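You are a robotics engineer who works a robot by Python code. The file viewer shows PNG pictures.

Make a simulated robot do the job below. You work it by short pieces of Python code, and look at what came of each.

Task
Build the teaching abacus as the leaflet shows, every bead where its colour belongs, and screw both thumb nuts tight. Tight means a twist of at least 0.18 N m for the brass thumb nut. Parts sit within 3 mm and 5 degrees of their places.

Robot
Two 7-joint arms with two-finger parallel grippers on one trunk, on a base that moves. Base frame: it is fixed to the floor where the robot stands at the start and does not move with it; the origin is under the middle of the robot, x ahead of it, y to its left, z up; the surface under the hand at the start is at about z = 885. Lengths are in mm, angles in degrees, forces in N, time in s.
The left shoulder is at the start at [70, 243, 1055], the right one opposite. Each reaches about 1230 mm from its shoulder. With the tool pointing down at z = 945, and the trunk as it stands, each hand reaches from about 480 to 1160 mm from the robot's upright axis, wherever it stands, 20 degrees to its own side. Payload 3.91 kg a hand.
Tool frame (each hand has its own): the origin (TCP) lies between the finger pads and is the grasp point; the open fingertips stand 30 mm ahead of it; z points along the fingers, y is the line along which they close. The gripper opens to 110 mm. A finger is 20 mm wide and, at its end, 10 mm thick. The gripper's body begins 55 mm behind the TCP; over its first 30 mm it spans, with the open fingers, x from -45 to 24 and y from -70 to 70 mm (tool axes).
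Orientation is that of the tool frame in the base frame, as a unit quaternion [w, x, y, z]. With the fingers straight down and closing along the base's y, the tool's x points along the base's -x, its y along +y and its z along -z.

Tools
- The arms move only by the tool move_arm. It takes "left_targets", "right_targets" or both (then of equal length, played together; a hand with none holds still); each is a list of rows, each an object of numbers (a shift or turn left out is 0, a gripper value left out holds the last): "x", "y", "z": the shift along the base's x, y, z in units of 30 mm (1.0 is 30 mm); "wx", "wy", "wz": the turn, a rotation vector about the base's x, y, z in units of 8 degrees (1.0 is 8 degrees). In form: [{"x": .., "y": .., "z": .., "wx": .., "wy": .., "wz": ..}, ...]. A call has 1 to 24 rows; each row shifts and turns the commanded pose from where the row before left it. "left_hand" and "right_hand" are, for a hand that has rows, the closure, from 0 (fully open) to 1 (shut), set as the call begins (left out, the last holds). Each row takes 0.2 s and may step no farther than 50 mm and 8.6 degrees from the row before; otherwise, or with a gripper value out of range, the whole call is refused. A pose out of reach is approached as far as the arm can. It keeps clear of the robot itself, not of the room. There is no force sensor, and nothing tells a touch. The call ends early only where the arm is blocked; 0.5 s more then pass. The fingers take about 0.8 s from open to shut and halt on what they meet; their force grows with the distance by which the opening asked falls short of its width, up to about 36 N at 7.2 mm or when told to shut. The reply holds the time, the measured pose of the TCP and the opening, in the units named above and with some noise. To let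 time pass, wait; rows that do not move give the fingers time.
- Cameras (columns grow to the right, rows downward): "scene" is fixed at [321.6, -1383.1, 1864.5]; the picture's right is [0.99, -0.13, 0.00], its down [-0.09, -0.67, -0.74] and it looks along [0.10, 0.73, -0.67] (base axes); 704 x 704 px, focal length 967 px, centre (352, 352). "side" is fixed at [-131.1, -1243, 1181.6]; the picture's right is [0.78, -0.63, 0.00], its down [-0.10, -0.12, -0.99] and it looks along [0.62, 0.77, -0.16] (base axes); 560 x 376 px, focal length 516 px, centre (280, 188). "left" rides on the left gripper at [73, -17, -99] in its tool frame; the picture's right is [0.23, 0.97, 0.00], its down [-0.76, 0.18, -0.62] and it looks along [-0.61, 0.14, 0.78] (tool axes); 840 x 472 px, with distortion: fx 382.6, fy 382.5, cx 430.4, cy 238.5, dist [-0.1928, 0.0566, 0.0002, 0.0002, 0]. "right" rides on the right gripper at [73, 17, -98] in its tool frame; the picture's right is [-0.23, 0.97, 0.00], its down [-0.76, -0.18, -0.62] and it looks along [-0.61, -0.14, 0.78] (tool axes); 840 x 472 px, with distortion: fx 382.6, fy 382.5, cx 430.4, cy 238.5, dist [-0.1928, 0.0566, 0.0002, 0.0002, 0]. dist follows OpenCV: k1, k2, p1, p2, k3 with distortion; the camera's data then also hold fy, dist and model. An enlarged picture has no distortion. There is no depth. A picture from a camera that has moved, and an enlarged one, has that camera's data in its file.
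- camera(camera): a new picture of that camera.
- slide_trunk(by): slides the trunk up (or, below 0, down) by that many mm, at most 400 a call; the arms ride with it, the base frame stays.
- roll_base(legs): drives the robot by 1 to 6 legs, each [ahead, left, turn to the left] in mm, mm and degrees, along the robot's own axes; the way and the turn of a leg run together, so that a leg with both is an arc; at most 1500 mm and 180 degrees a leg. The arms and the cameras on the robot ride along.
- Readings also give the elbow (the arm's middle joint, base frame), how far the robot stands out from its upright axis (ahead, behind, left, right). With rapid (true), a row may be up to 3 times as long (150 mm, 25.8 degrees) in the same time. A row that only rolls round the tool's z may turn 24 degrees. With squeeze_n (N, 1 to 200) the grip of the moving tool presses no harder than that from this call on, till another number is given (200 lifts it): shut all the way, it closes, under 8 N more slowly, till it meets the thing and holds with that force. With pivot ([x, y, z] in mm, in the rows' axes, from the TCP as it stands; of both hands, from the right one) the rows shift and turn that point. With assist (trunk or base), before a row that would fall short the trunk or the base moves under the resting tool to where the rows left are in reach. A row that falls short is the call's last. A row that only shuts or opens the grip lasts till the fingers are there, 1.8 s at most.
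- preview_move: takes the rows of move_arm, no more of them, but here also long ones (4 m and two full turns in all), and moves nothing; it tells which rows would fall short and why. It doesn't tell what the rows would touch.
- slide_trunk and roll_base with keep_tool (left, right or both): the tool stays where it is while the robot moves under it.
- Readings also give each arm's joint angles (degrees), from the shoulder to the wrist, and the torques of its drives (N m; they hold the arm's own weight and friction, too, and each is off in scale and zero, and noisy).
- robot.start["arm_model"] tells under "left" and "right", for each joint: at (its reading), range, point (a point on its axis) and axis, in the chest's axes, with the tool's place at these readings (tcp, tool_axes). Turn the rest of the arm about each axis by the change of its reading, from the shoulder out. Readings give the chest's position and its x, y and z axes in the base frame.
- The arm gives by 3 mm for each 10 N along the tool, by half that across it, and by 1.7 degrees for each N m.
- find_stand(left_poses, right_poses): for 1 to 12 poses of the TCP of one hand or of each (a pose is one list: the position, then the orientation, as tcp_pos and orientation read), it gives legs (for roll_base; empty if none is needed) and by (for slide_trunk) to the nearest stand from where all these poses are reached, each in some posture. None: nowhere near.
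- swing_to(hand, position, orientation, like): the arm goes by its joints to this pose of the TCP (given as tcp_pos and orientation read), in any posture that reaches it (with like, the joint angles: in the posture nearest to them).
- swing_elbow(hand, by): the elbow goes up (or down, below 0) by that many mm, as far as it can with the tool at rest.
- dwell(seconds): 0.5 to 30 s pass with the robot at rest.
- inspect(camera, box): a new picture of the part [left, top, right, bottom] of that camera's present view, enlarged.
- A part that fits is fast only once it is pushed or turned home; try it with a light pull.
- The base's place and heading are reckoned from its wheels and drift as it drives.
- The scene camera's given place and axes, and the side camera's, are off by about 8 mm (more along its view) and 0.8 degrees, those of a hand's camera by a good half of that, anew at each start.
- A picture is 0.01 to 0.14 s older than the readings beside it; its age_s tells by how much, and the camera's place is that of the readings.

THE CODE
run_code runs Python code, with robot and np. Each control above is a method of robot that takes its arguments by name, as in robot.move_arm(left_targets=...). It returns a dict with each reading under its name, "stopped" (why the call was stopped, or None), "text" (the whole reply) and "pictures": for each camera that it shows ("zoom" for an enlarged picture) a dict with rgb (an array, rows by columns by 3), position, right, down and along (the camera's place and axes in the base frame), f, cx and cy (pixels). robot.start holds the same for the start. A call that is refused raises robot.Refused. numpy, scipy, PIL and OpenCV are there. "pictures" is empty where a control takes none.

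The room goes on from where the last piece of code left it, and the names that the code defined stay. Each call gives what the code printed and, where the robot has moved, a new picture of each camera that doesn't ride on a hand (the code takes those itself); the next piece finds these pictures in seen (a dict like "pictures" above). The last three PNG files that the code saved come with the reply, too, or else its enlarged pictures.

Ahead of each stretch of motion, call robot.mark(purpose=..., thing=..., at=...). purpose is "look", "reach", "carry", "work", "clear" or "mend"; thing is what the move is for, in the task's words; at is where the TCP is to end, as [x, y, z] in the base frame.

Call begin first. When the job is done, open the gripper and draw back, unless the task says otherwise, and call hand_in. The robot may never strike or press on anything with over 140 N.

Request:
begin()

```text
The code runs in /workdir/runs/start0.
t: 0.0
left_tcp_pos: [774.1, -155.8, 1186.6]
left_orientation: [0.0, 0.001, 1.0, 0.0]
left_finger_gap: 110.1
left_joint angles: [104.0, 7.9, -72.9, 76.6, -80.5, 111.1, -107.4]
left_joint torques: [46.49, 0.45, 18.69, 0.28, -0.11, 0.19, 0.39]
left_elbow: [594.5, 282.4, 1198.1]
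right_tcp_pos: [481.3, -521.6, 1201.3]
right_orientation: [-0.001, 0.0, 1.0, 0.0]
right_finger_gap: 110.1
right_joint angles: [17.3, 112.2, 10.6, 118.9, -57.1, 102.7, -148.7]
right_joint torques: [15.15, 33.12, 19.01, -11.88, 0.09, -0.01, -0.1]
right_elbow: [44.5, -741.4, 1266.1]
trunk travel left (down, up): [-500.0, 440.0]
robot x, y, heading: [1.8, 3.2, 0.1]
stands out: [832.0, 270.0, 366.0, 843.0]
chest position: [8.4, -5.4, 1053.3]
chest axes: [[1.0, 0.0, -0.0077], [0.0, 1.0, 0.0046], [0.0077, -0.0046, 1.0]]
at 0 s; pictures: scene, side
```

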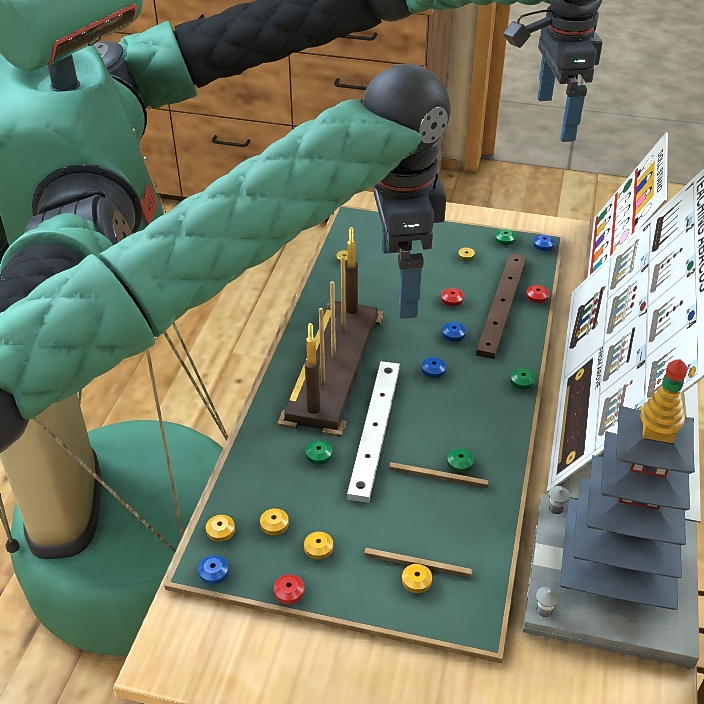

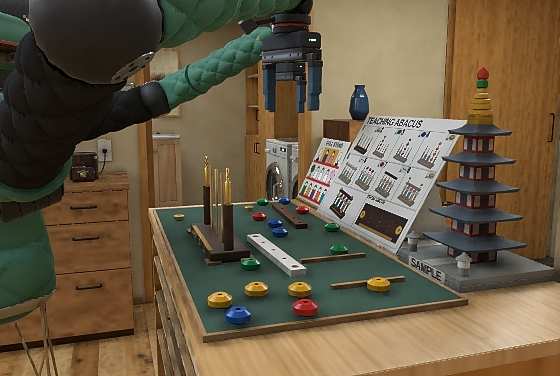

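```python
from PIL import Image
import cv2, json
def save(p,name,scale=1):
    im=Image.fromarray(np.asarray(p['rgb']).astype(np.uint8))
    if scale!=1: im=im.resize((int(im.width*scale),int(im.height*scale)),Image.LANCZOS)
    im.save(name)
print({k:(v if k not in('pictures',) else list(v.keys())) for k,v in robot.start.items() if k!='text'})
r=robot.inspect(camera='side',box=[295,110,470,260]); save(r['pictures']['zoom'],'z1.png')
print({k:v for k,v in r['pictures']['zoom'].items() if k!='rgb'}, r['pictures']['zoom']['rgb'].shape)
L0=robot.camera(camera='left')['pictures']['left']; save(L0,'l.png')
R0=robot.camera(camera='right')['pictures']['right']; save(R0,'r.png')
print({k:v for k,v in L0.items() if k!='rgb'})
print({k:v for k,v in R0.items() if k!='rgb'})
```

```text
{'stopped': None, 't': 0.0, 'left_tcp_pos': [774.1, -155.8, 1186.6], 'left_orientation': [0.0, 0.001, 1.0, 0.0], 'left_finger_gap': 110.1, 'left_joint angles': [104.0, 7.9, -72.9, 76.6, -80.5, 111.1, -107.4], 'left_joint torques': [46.49, 0.45, 18.69, 0.28, -0.11, 0.19, 0.39], 'left_elbow': [594.5, 282.4, 1198.1], 'right_tcp_pos': [481.3, -521.6, 1201.3], 'right_orientation': [-0.001, 0.0, 1.0, 0.0], 'right_finger_gap': 110.1, 'right_joint angles': [17.3, 112.2, 10.6, 118.9, -57.1, 102.7, -148.7], 'right_joint torques': [15.15, 33.12, 19.01, -11.88, 0.09, -0.01, -0.1], 'right_elbow': [44.5, -741.4, 1266.1], 'trunk travel left (down, up)': [-500.0, 440.0], 'robot x, y, heading': [1.8, 3.2, 0.1], 'stands out': [832.0, 270.0, 366.0, 843.0], 'chest position': [8.4, -5.4, 1053.3], 'chest axes': [[1.0, 0.0, -0.0077], [0.0, 1.0, 0.0046], [0.0077, -0.0046, 1.0]], 'pictures': ['scene', 'right', 'left', 'side'], 'arm_model': {'left': {'at': [104.02, 7.91, -72.86, 76.63, -80.45, 111.09, -107.41], 'range': [[-66.0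, 170.0], [-23.0, 147.0], [-147.0, 147.0], [2.0, 144.0], [-164.0, 164.0], [-115.0, 115.0], [-172.0, 172.0]], 'point': [[61.9, 160.7, 0.5], [61.9, 247.3, 0.1], [217.5, 269.8, 40.1], [582.5, 287.2, 145.5], [660.5, 158.6, 210.9], [753.5, -142.6, 336.8], [754.3, -143.1, 281.8]], 'axis': [[0.0, -1.0, 0.0046], [-0.2498, 0.0044, 0.9683], [-0.9591, -0.1386, -0.2468], [0.2779, -0.2961, -0.9138], [-0.274, 0.8873, -0.3709], [0.954, 0.2995, 0.0116], [-0.0147, 0.0078, 0.9999]], 'slides': [False, False, False, False, False, False, False], 'tcp': [756.3, -144.1, 146.8], 'tool_axes': [[-0.9999, -0.0002, -0.0147], [-0.0001, 1.0, -0.0079], [0.0147, -0.0078, -0.9999]]}, 'right': {'at': [17.29, 112.19, 10.56, 118.9, -57.09, 102.69, -148.68], 'range': [[-66.0, 170.0], [-23.0, 147.0], [-147.0, 147.0], [2.0, 144.0], [-164.0, 164.0], [-115.0, 115.0], [-172.0, 172.0]], 'point': [[61.8, -151.0, 1.9], [61.8, -237.7, 2.3], [43.2, -387.6, 61.3], [32.5, -734.9, 216.2], [177.2, -682.3, 272.6], [459.0, -509.5, 349.9], [459.8, -509.9, 294.9]], 'axis': [[0.0, -1.0, 0.0046], [-0.9525, -0.0014, -0.3045], [-0.115, -0.9243, 0.3639], [-0.4518, 0.3749, 0.8095], [0.8301, 0.5092, 0.2275], [-0.5199, 0.8541, -0.0146], [0.0144, -0.0083, -0.9999]], 'slides': [False, False, False, False, False, False, False], 'tcp': [461.7, -511.0, 159.9], 'tool_axes': [[-0.9999, -0.0003, -0.0144], [-0.0001, 1.0, -0.0083], [0.0144, -0.0083, -0.9999]]}}}
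{'position': array([ -131.1, -1243. ,  1181.6]), 'right': array([ 0.7777, -0.6287,  0.    ]), 'down': array([-0.1011, -0.125 , -0.987 ]), 'along': array([ 0.6205,  0.7676, -0.1608]), 'f': 1294.8, 'cx': 23.1, 'cy': 195.5, 'age_s': 0.108} (376, 560, 3)
{'position': array([ 702.8, -172.4, 1286.1]), 'right': array([-2.272e-01,  9.739e-01, -2.000e-04]), 'down': array([0.7617, 0.1778, 0.6231]), 'along': array([ 0.6068,  0.1413, -0.7822]), 'f': 382.6, 'cx': 430.4, 'cy': 238.5, 'fy': 382.5, 'dist': array([-0.1928,  0.0566,  0.0002,  0.0002,  0.    ]), 'model': 'radial', 'age_s': 0.106}
{'position': array([ 408.2, -504.2, 1299.2]), 'right': array([0.2276, 0.9738, 0.0015]), 'down': array([ 0.761 , -0.1788,  0.6237]), 'along': array([ 0.6077, -0.1408, -0.7817]), 'f': 382.6, 'cx': 430.4, 'cy': 238.5, 'fy': 382.5, 'dist': array([-0.1928,  0.0566,  0.0002,  0.0002,  0.    ]), 'model': 'radial', 'age_s': 0.115}
at 0 s; pictures: z1.png, l.png, r.png
```

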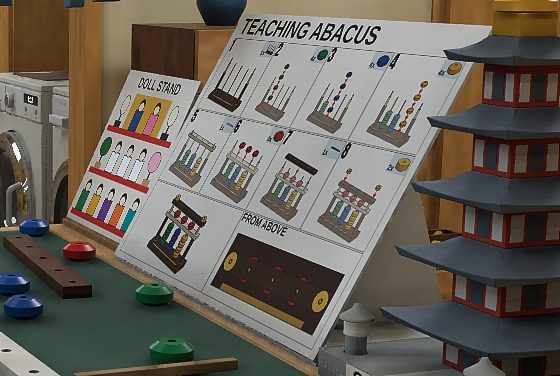

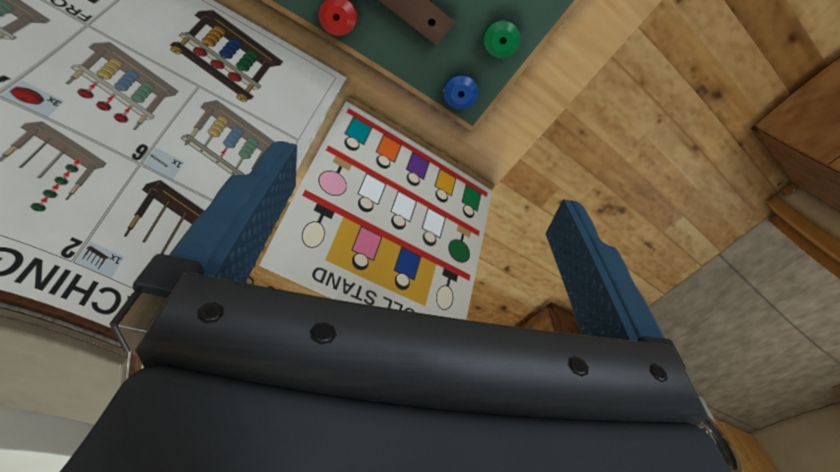

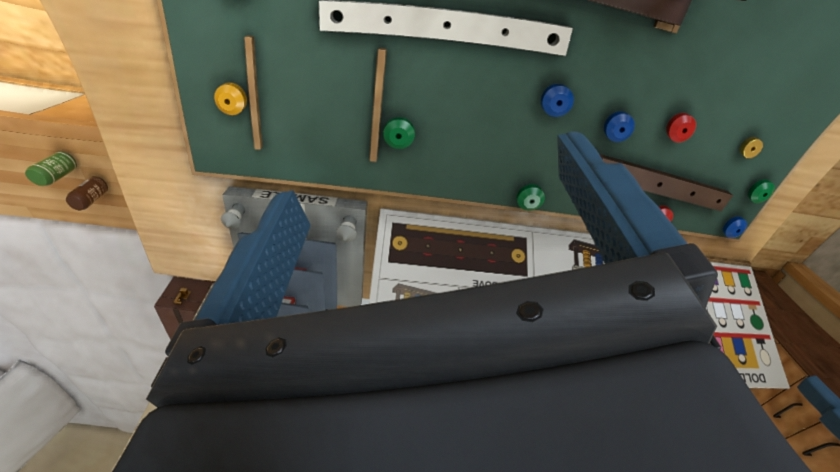

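```python
def zoom(cam,box,name=None,scale=1):
    r=robot.inspect(camera=cam,box=box); p=r['pictures']['zoom']
    if name: save(p,name,scale)
    return p
zoom('side',[345,120,438,183],'z1.png',2)
zoom('side',[335,150,428,213],'z2.png',2)
zoom('side',[325,182,418,245],'z3.png',2)
```

```text
at 0 s; pictures: z1.png, z2.png, z3.png
```

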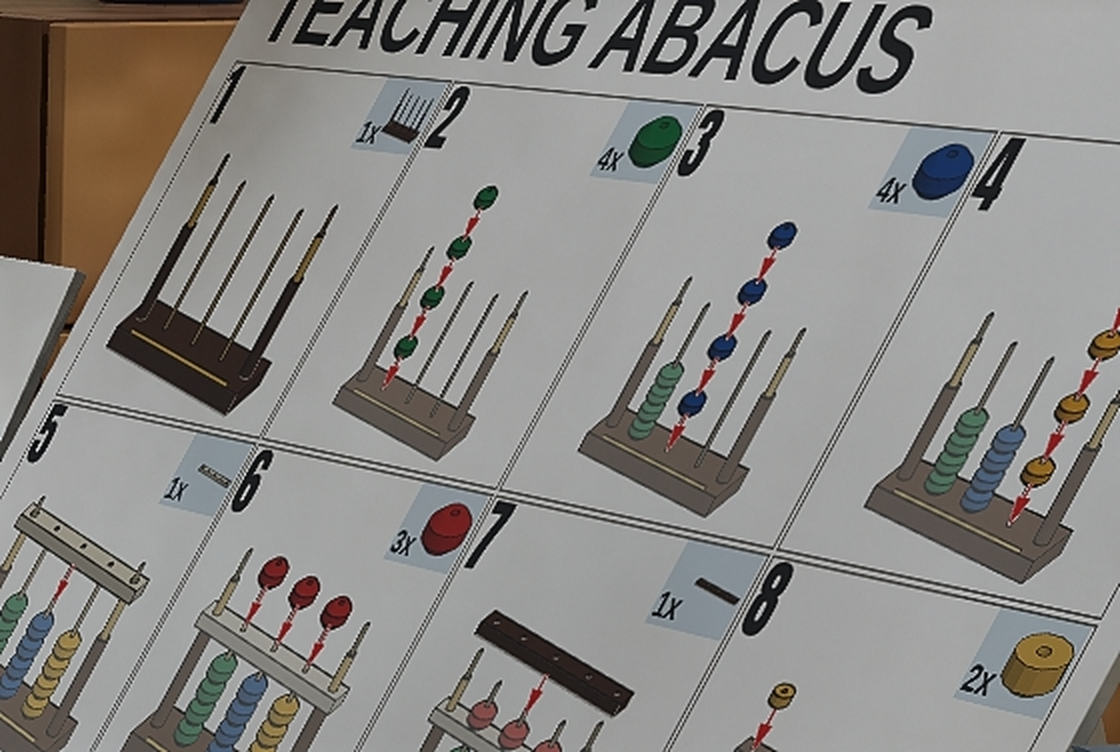

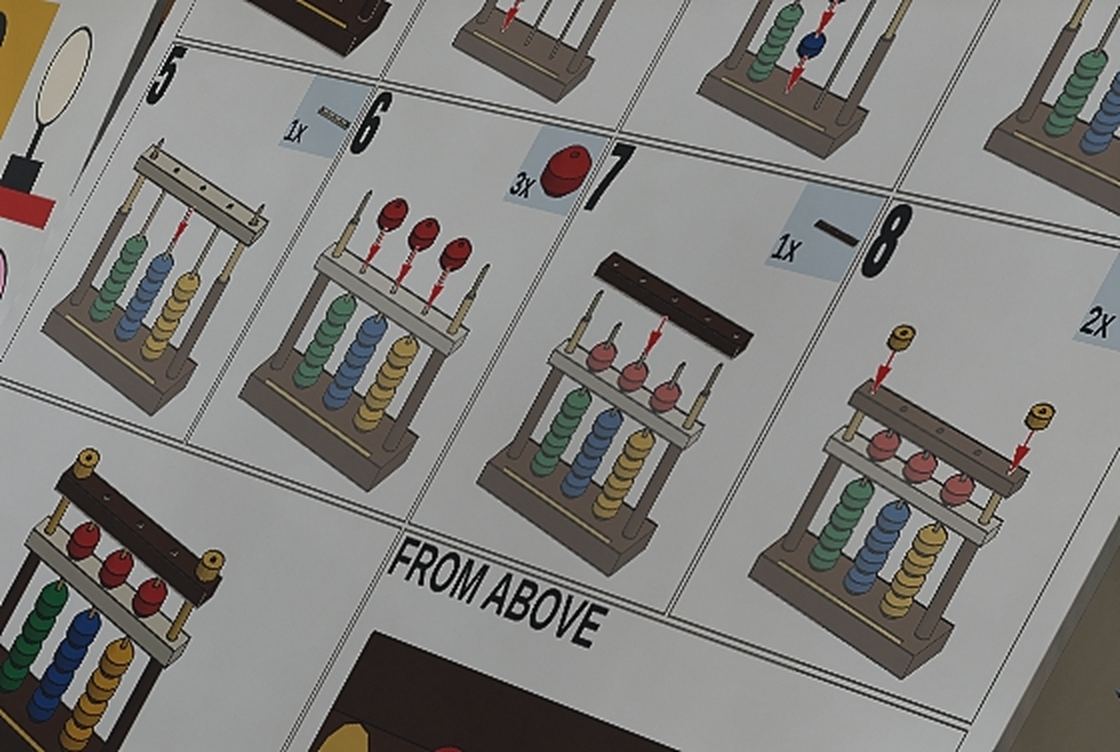

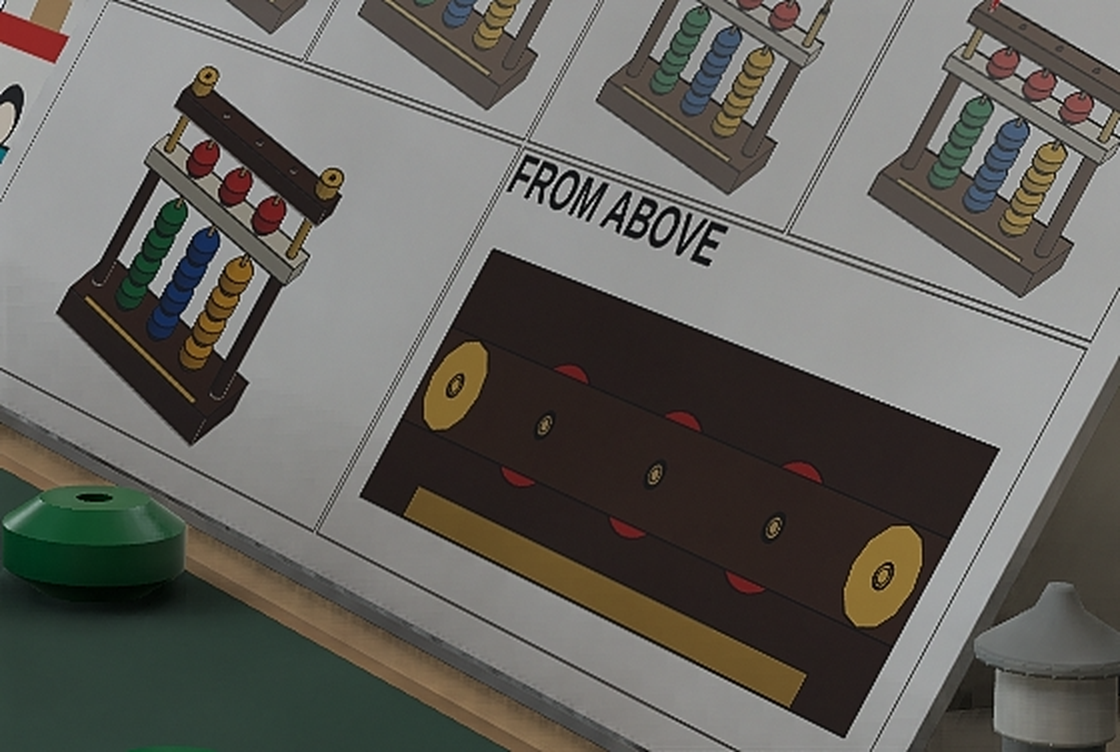

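```python
zoom('side',[390,122,483,185],'z1.png',2)
zoom('side',[160,145,340,285],'z2.png',2)
zoom('scene',[250,215,470,445],'z3.png',1.5)
```

```text
at 0 s; pictures: z1.png, z2.png, z3.png
```

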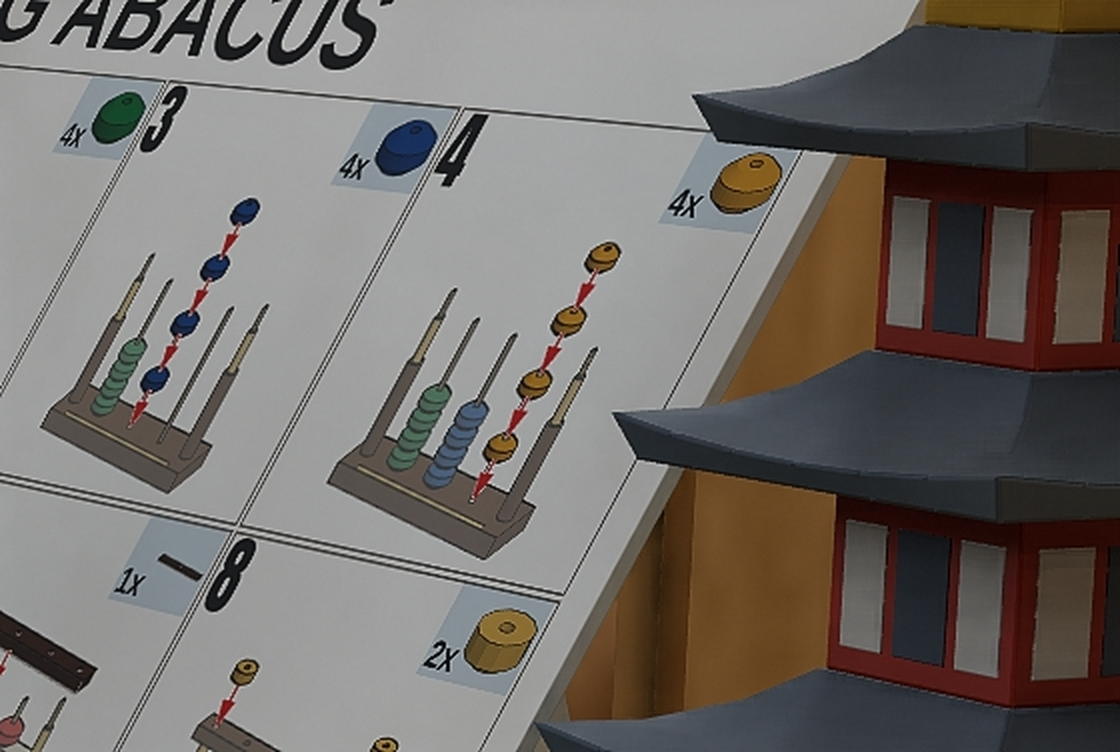

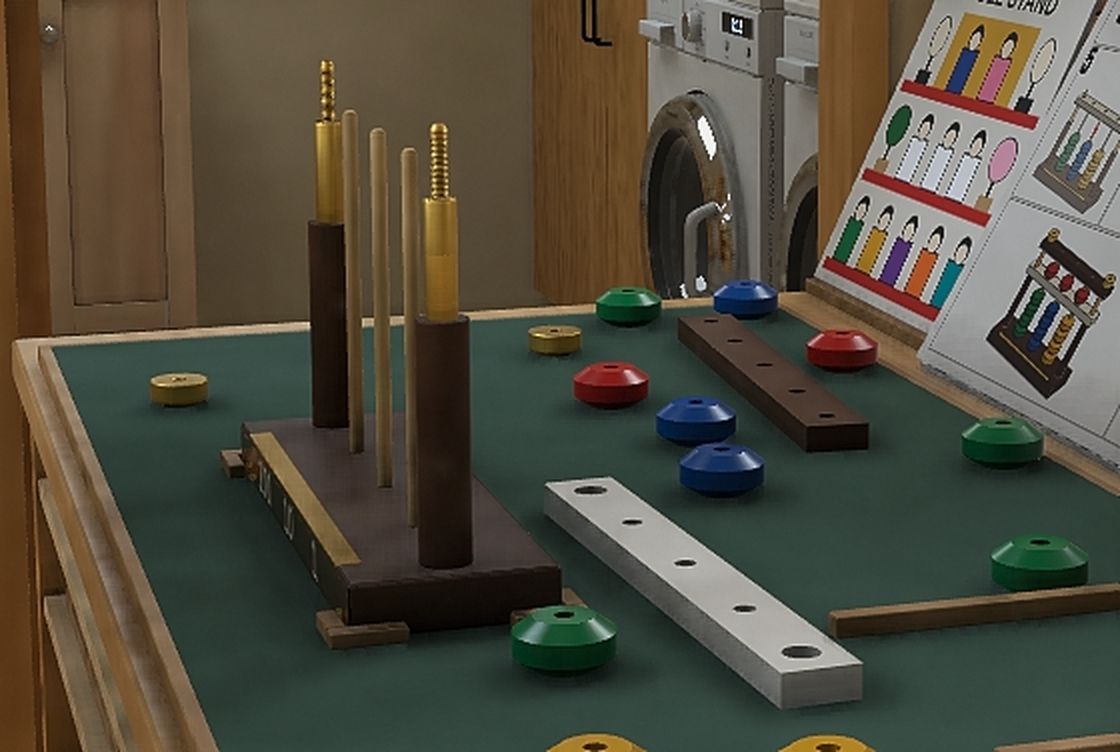

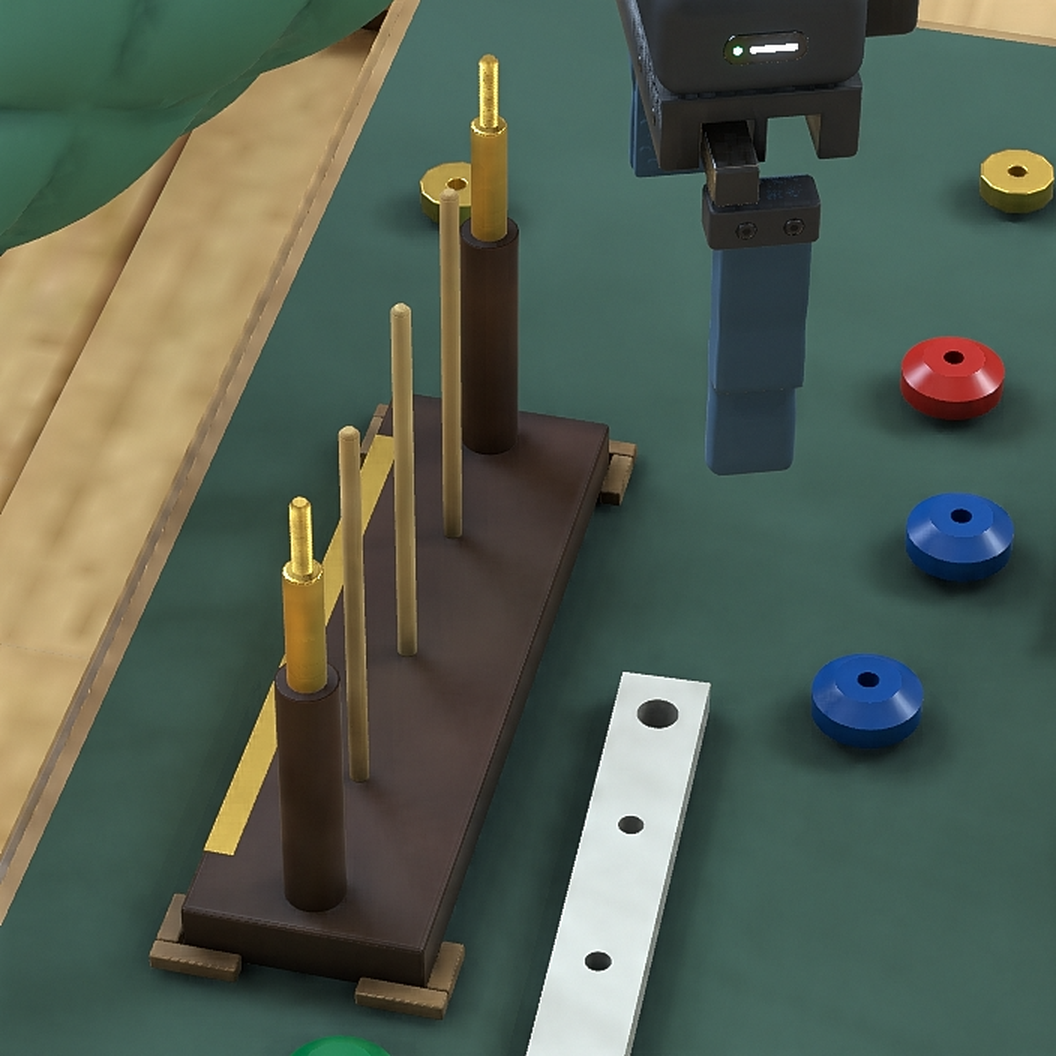

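```python
from scipy.spatial.transform import Rotation as Rot
from scipy.optimize import least_squares
np.set_printoptions(precision=2,suppress=True,linewidth=160)
def Rm(p): return np.array([p['right'],p['down'],p['along']],float)
def ray(p,u,v):
    fy=p.get('fy',p['f'])
    x=(u-p['cx'])/p['f']; y=(v-p['cy'])/fy
    if 'dist' in p and p['dist'] is not None:
        k1,k2=p['dist'][:2]; xd,yd=x,y
        for _ in range(30):
            r2=x*x+y*y; s=1+k1*r2+k2*r2*r2; x=xd/s; y=yd/s
    d=Rm(p).T@np.array([x,y,1.]); return np.array(p['position'],float), d/np.linalg.norm(d)
def onz(p,u,v,z):
    o,d=ray(p,u,v); return o+d*(z-o[2])/d[2]
def proj(p,X):
    c=(np.asarray(X,float)-p['position'])@Rm(p).T
    x=c[...,0]/c[...,2]; y=c[...,1]/c[...,2]
    if 'dist' in p and p['dist'] is not None:
        k1,k2=p['dist'][:2]; r2=x*x+y*y; s=1+k1*r2+k2*r2*r2; x=x*s;y=y*s
    return np.stack([p['cx']+p['f']*x,p['cy']+p.get('fy',p['f'])*y],-1)
def tri(rays):
    A=np.zeros((3,3));b=np.zeros(3)
    for o,d in rays:
        M=np.eye(3)-np.outer(d,d);A+=M;b+=M@o
    X=np.linalg.solve(A,b)
    return X,[np.linalg.norm(np.cross(X-o,d)) for o,d in rays]
S0=robot.start['pictures']['scene']; D0=robot.start['pictures']['side']
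sc={'g1':(505,234),'g2':(522,375),'g3':(460,455),'g4':(318,448),'b1':(544,239),'b2':(453,327),'b3':(433,363),'b4':(213,565),'r1':(452,293),'r2':(537,290),'r3':(289,584),'y1':(220,523),'y2':(274,517),'y3':(318,540),'y4':(417,574),'n1':(466,251),'n2':(344,255)}
for k,(u,v) in sc.items(): print(k,onz(S0,u,v,903))
zA=zoom('scene',[150,490,400,620],'z1.png',1.5)
zB=zoom('scene',[400,215,570,400],'z2.png',1.5)
zC=zoom('scene',[330,345,520,610],'z3.png',1.5)
```

```text
g1 [761.86 -74.81 903.  ]
g2 [ 699.07 -417.71  903.  ]
g3 [ 577.57 -555.84  903.  ]
g4 [ 392.83 -518.35  903.  ]
b1 [823.73 -97.84 903.  ]
b2 [ 622.89 -300.8   903.  ]
b3 [ 577.07 -375.64  903.  ]
b4 [ 248.91 -686.98  903.  ]
r1 [ 638.65 -219.87  903.  ]
r2 [ 774.09 -230.52  903.  ]
r3 [ 336.19 -725.59  903.  ]
y1 [ 259.27 -625.68  903.  ]
y2 [ 326.15 -625.35  903.  ]
y3 [ 376.6  -667.52  903.  ]
y4 [ 487.01 -731.99  903.  ]
n1 [ 685.21 -113.55  903.  ]
n2 [482.06 -97.33 903.  ]
at 0 s; pictures: z1.png, z2.png, z3.png
```

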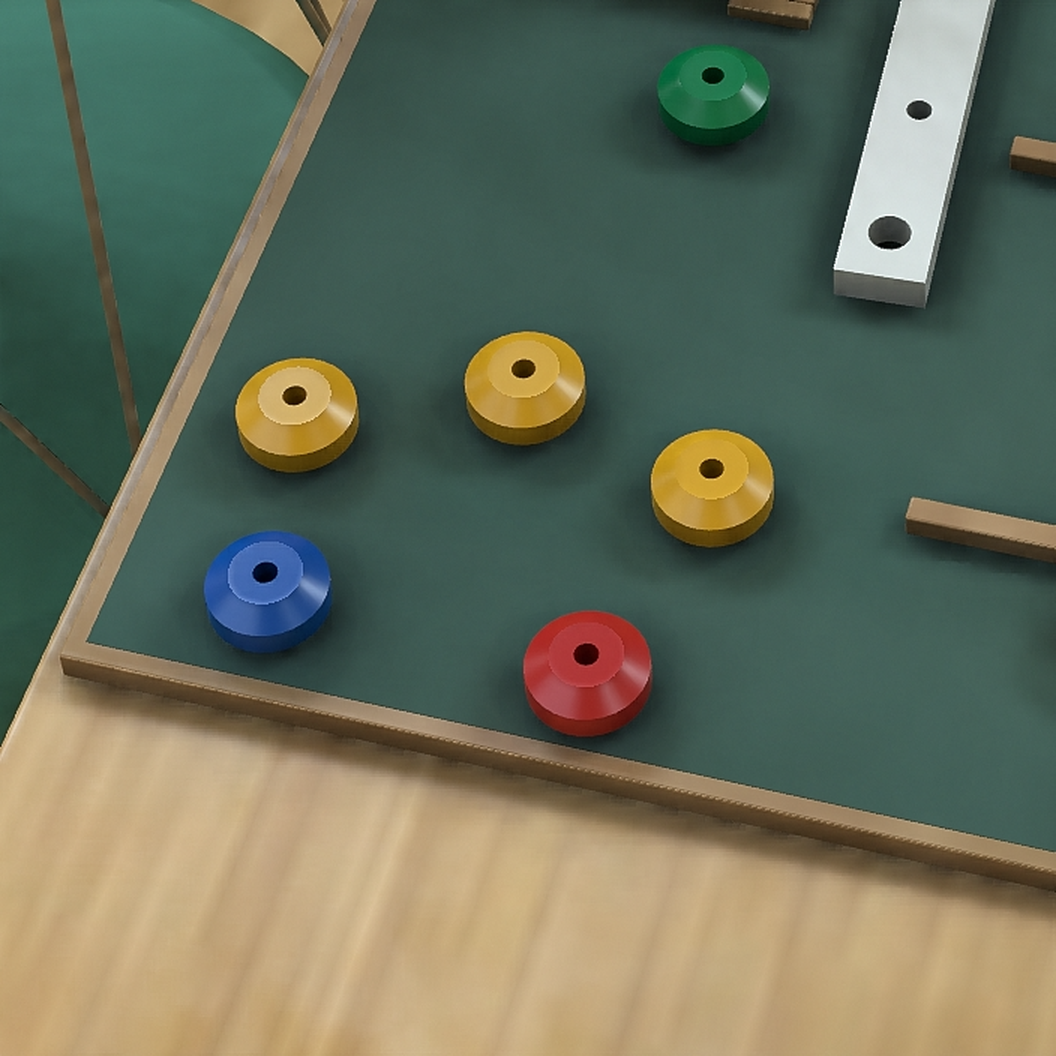

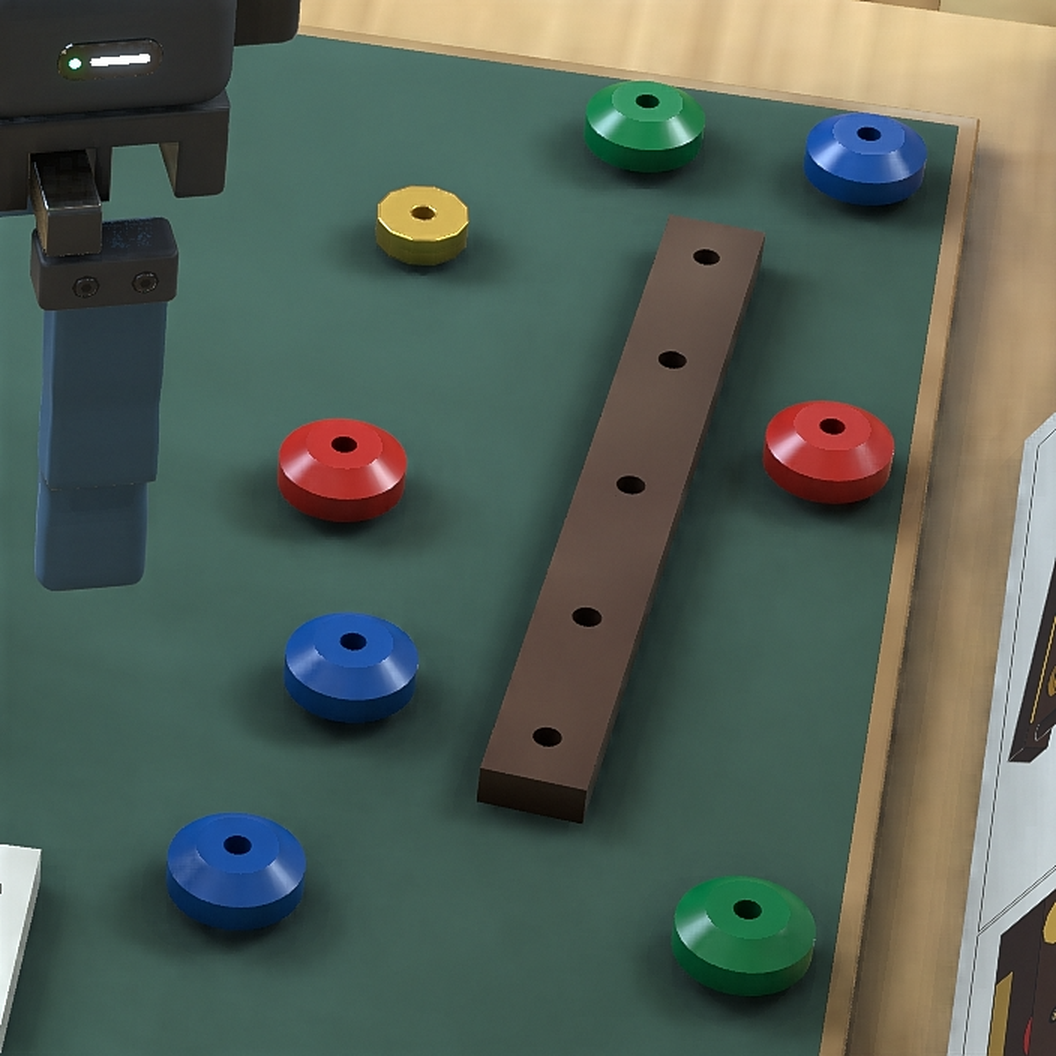

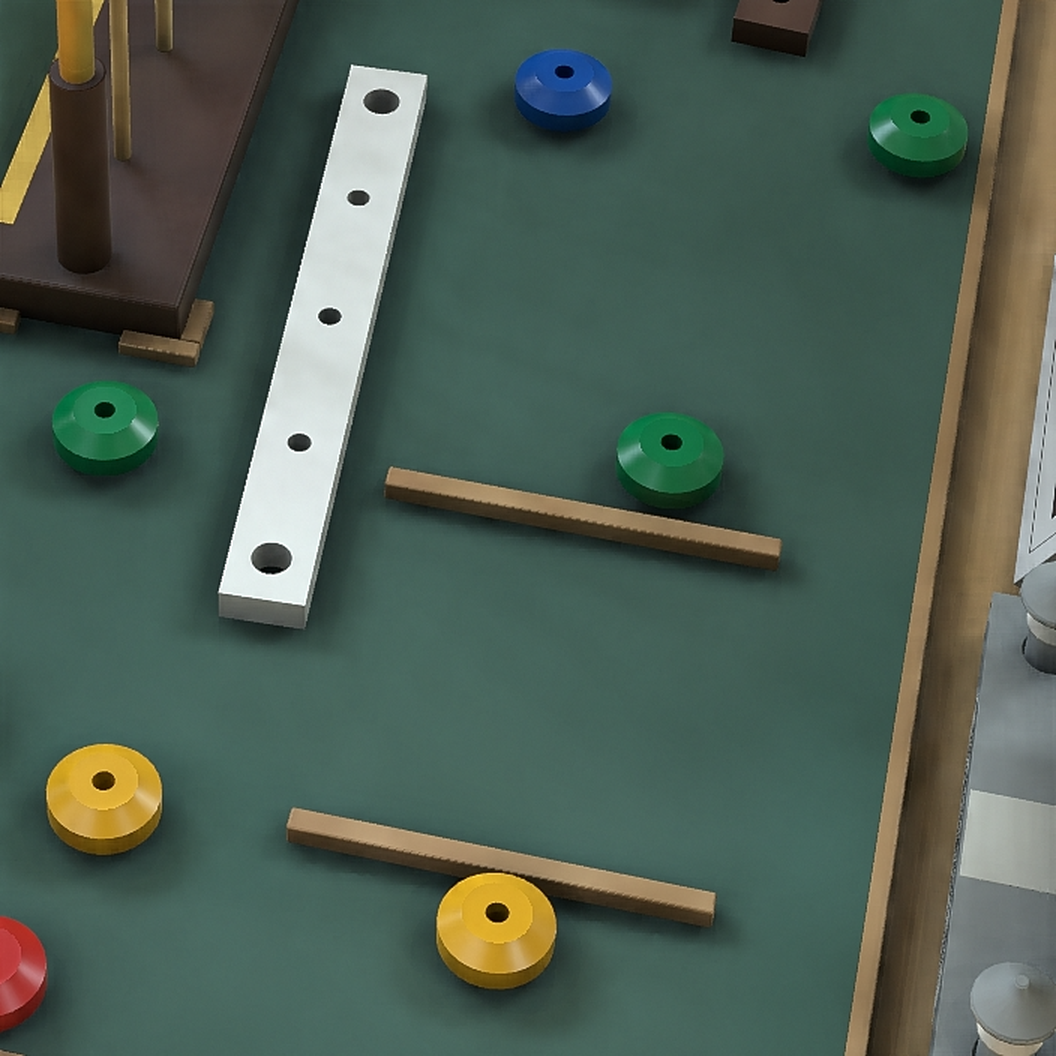

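```python
zD=zoom('side',[195,235,400,335],'z1.png',2)
zR1=zoom('right',[200,0,480,170],'z2.png',1.3)
zR2=zoom('right',[500,0,800,250],'z3.png',1.3)
for z in (zD,zR1,zR2): print({k:v for k,v in z.items() if k!='rgb'},z['rgb'].shape)
```

```text
{'position': array([ -131.1, -1243. ,  1181.6]), 'right': array([ 0.78, -0.63,  0.  ]), 'down': array([-0.1 , -0.12, -0.99]), 'along': array([ 0.62,  0.77, -0.16]), 'f': 1411.0, 'cx': 232.2, 'cy': -77.0, 'age_s': 0.108} (376, 560, 3)
{'position': array([ 408.2, -504.2, 1299.2]), 'right': array([0.23, 0.97, 0.  ]), 'down': array([ 0.76, -0.18,  0.62]), 'along': array([ 0.61, -0.14, -0.78]), 'f': 874.6, 'cx': 663.8, 'cy': 632.5, 'age_s': 0.115} (475, 840, 3)
{'position': array([ 408.2, -504.2, 1299.2]), 'right': array([0.23, 0.97, 0.  ]), 'down': array([ 0.76, -0.18,  0.62]), 'along': array([ 0.61, -0.14, -0.78]), 'f': 608.4, 'cx': 15.5, 'cy': 453.0, 'age_s': 0.115} (475, 840, 3)
at 0 s; pictures: z1.png, z2.png, z3.png
```

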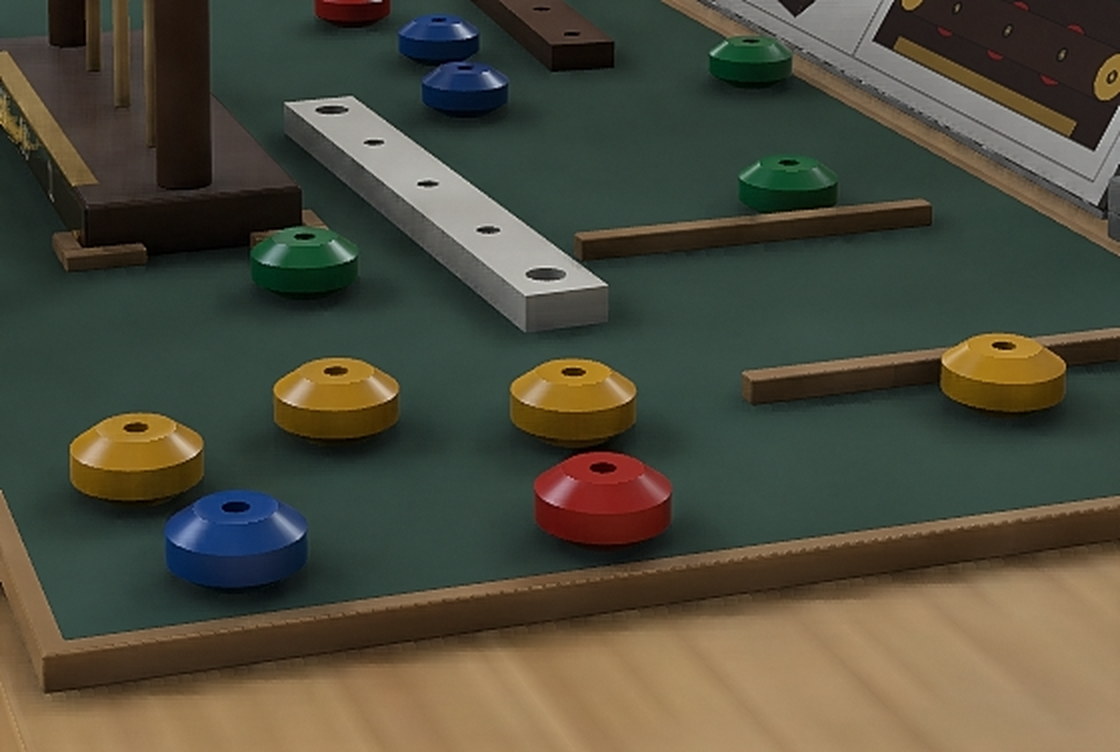

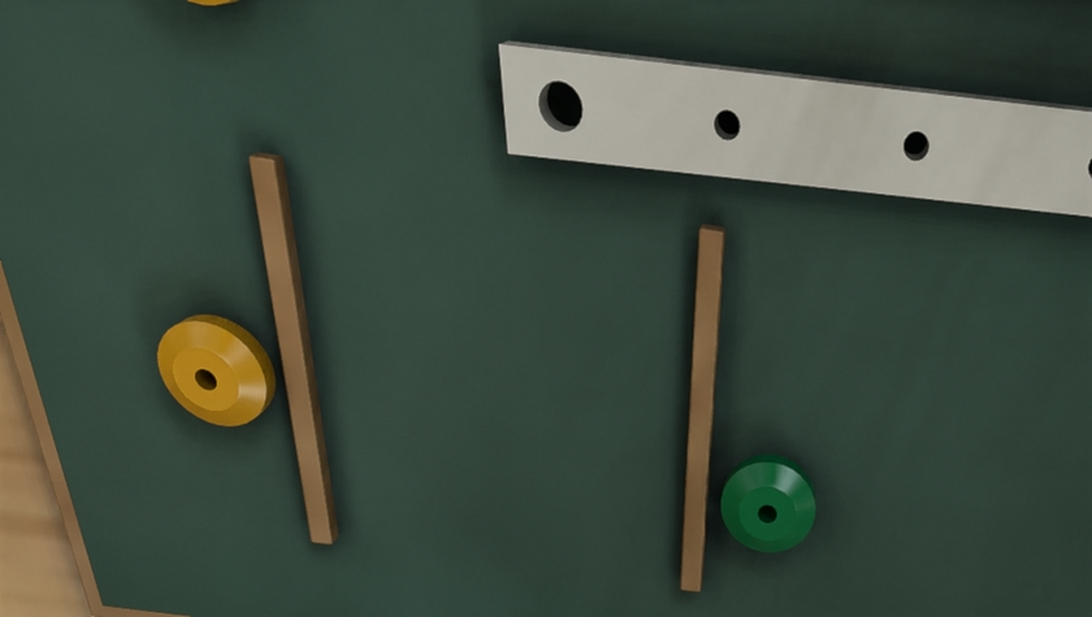

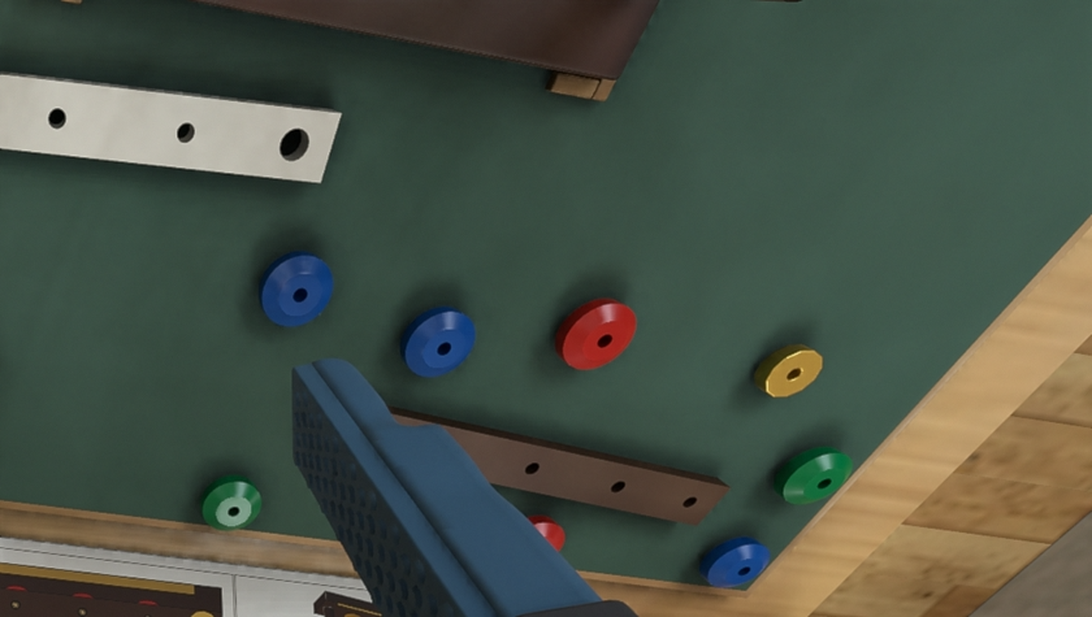

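```python
zE=zoom('side',[160,145,340,285]); zF=zoom('scene',[250,215,470,445])
zL=zoom('left',[300,0,560,145],'z1.png',1.3)
zG=zoom('side',[235,40,345,120],'z2.png',2)
zH=zoom('scene',[490,10,630,150],'z3.png',1.5)
```

```text
at 0 s; pictures: z1.png, z2.png, z3.png
```

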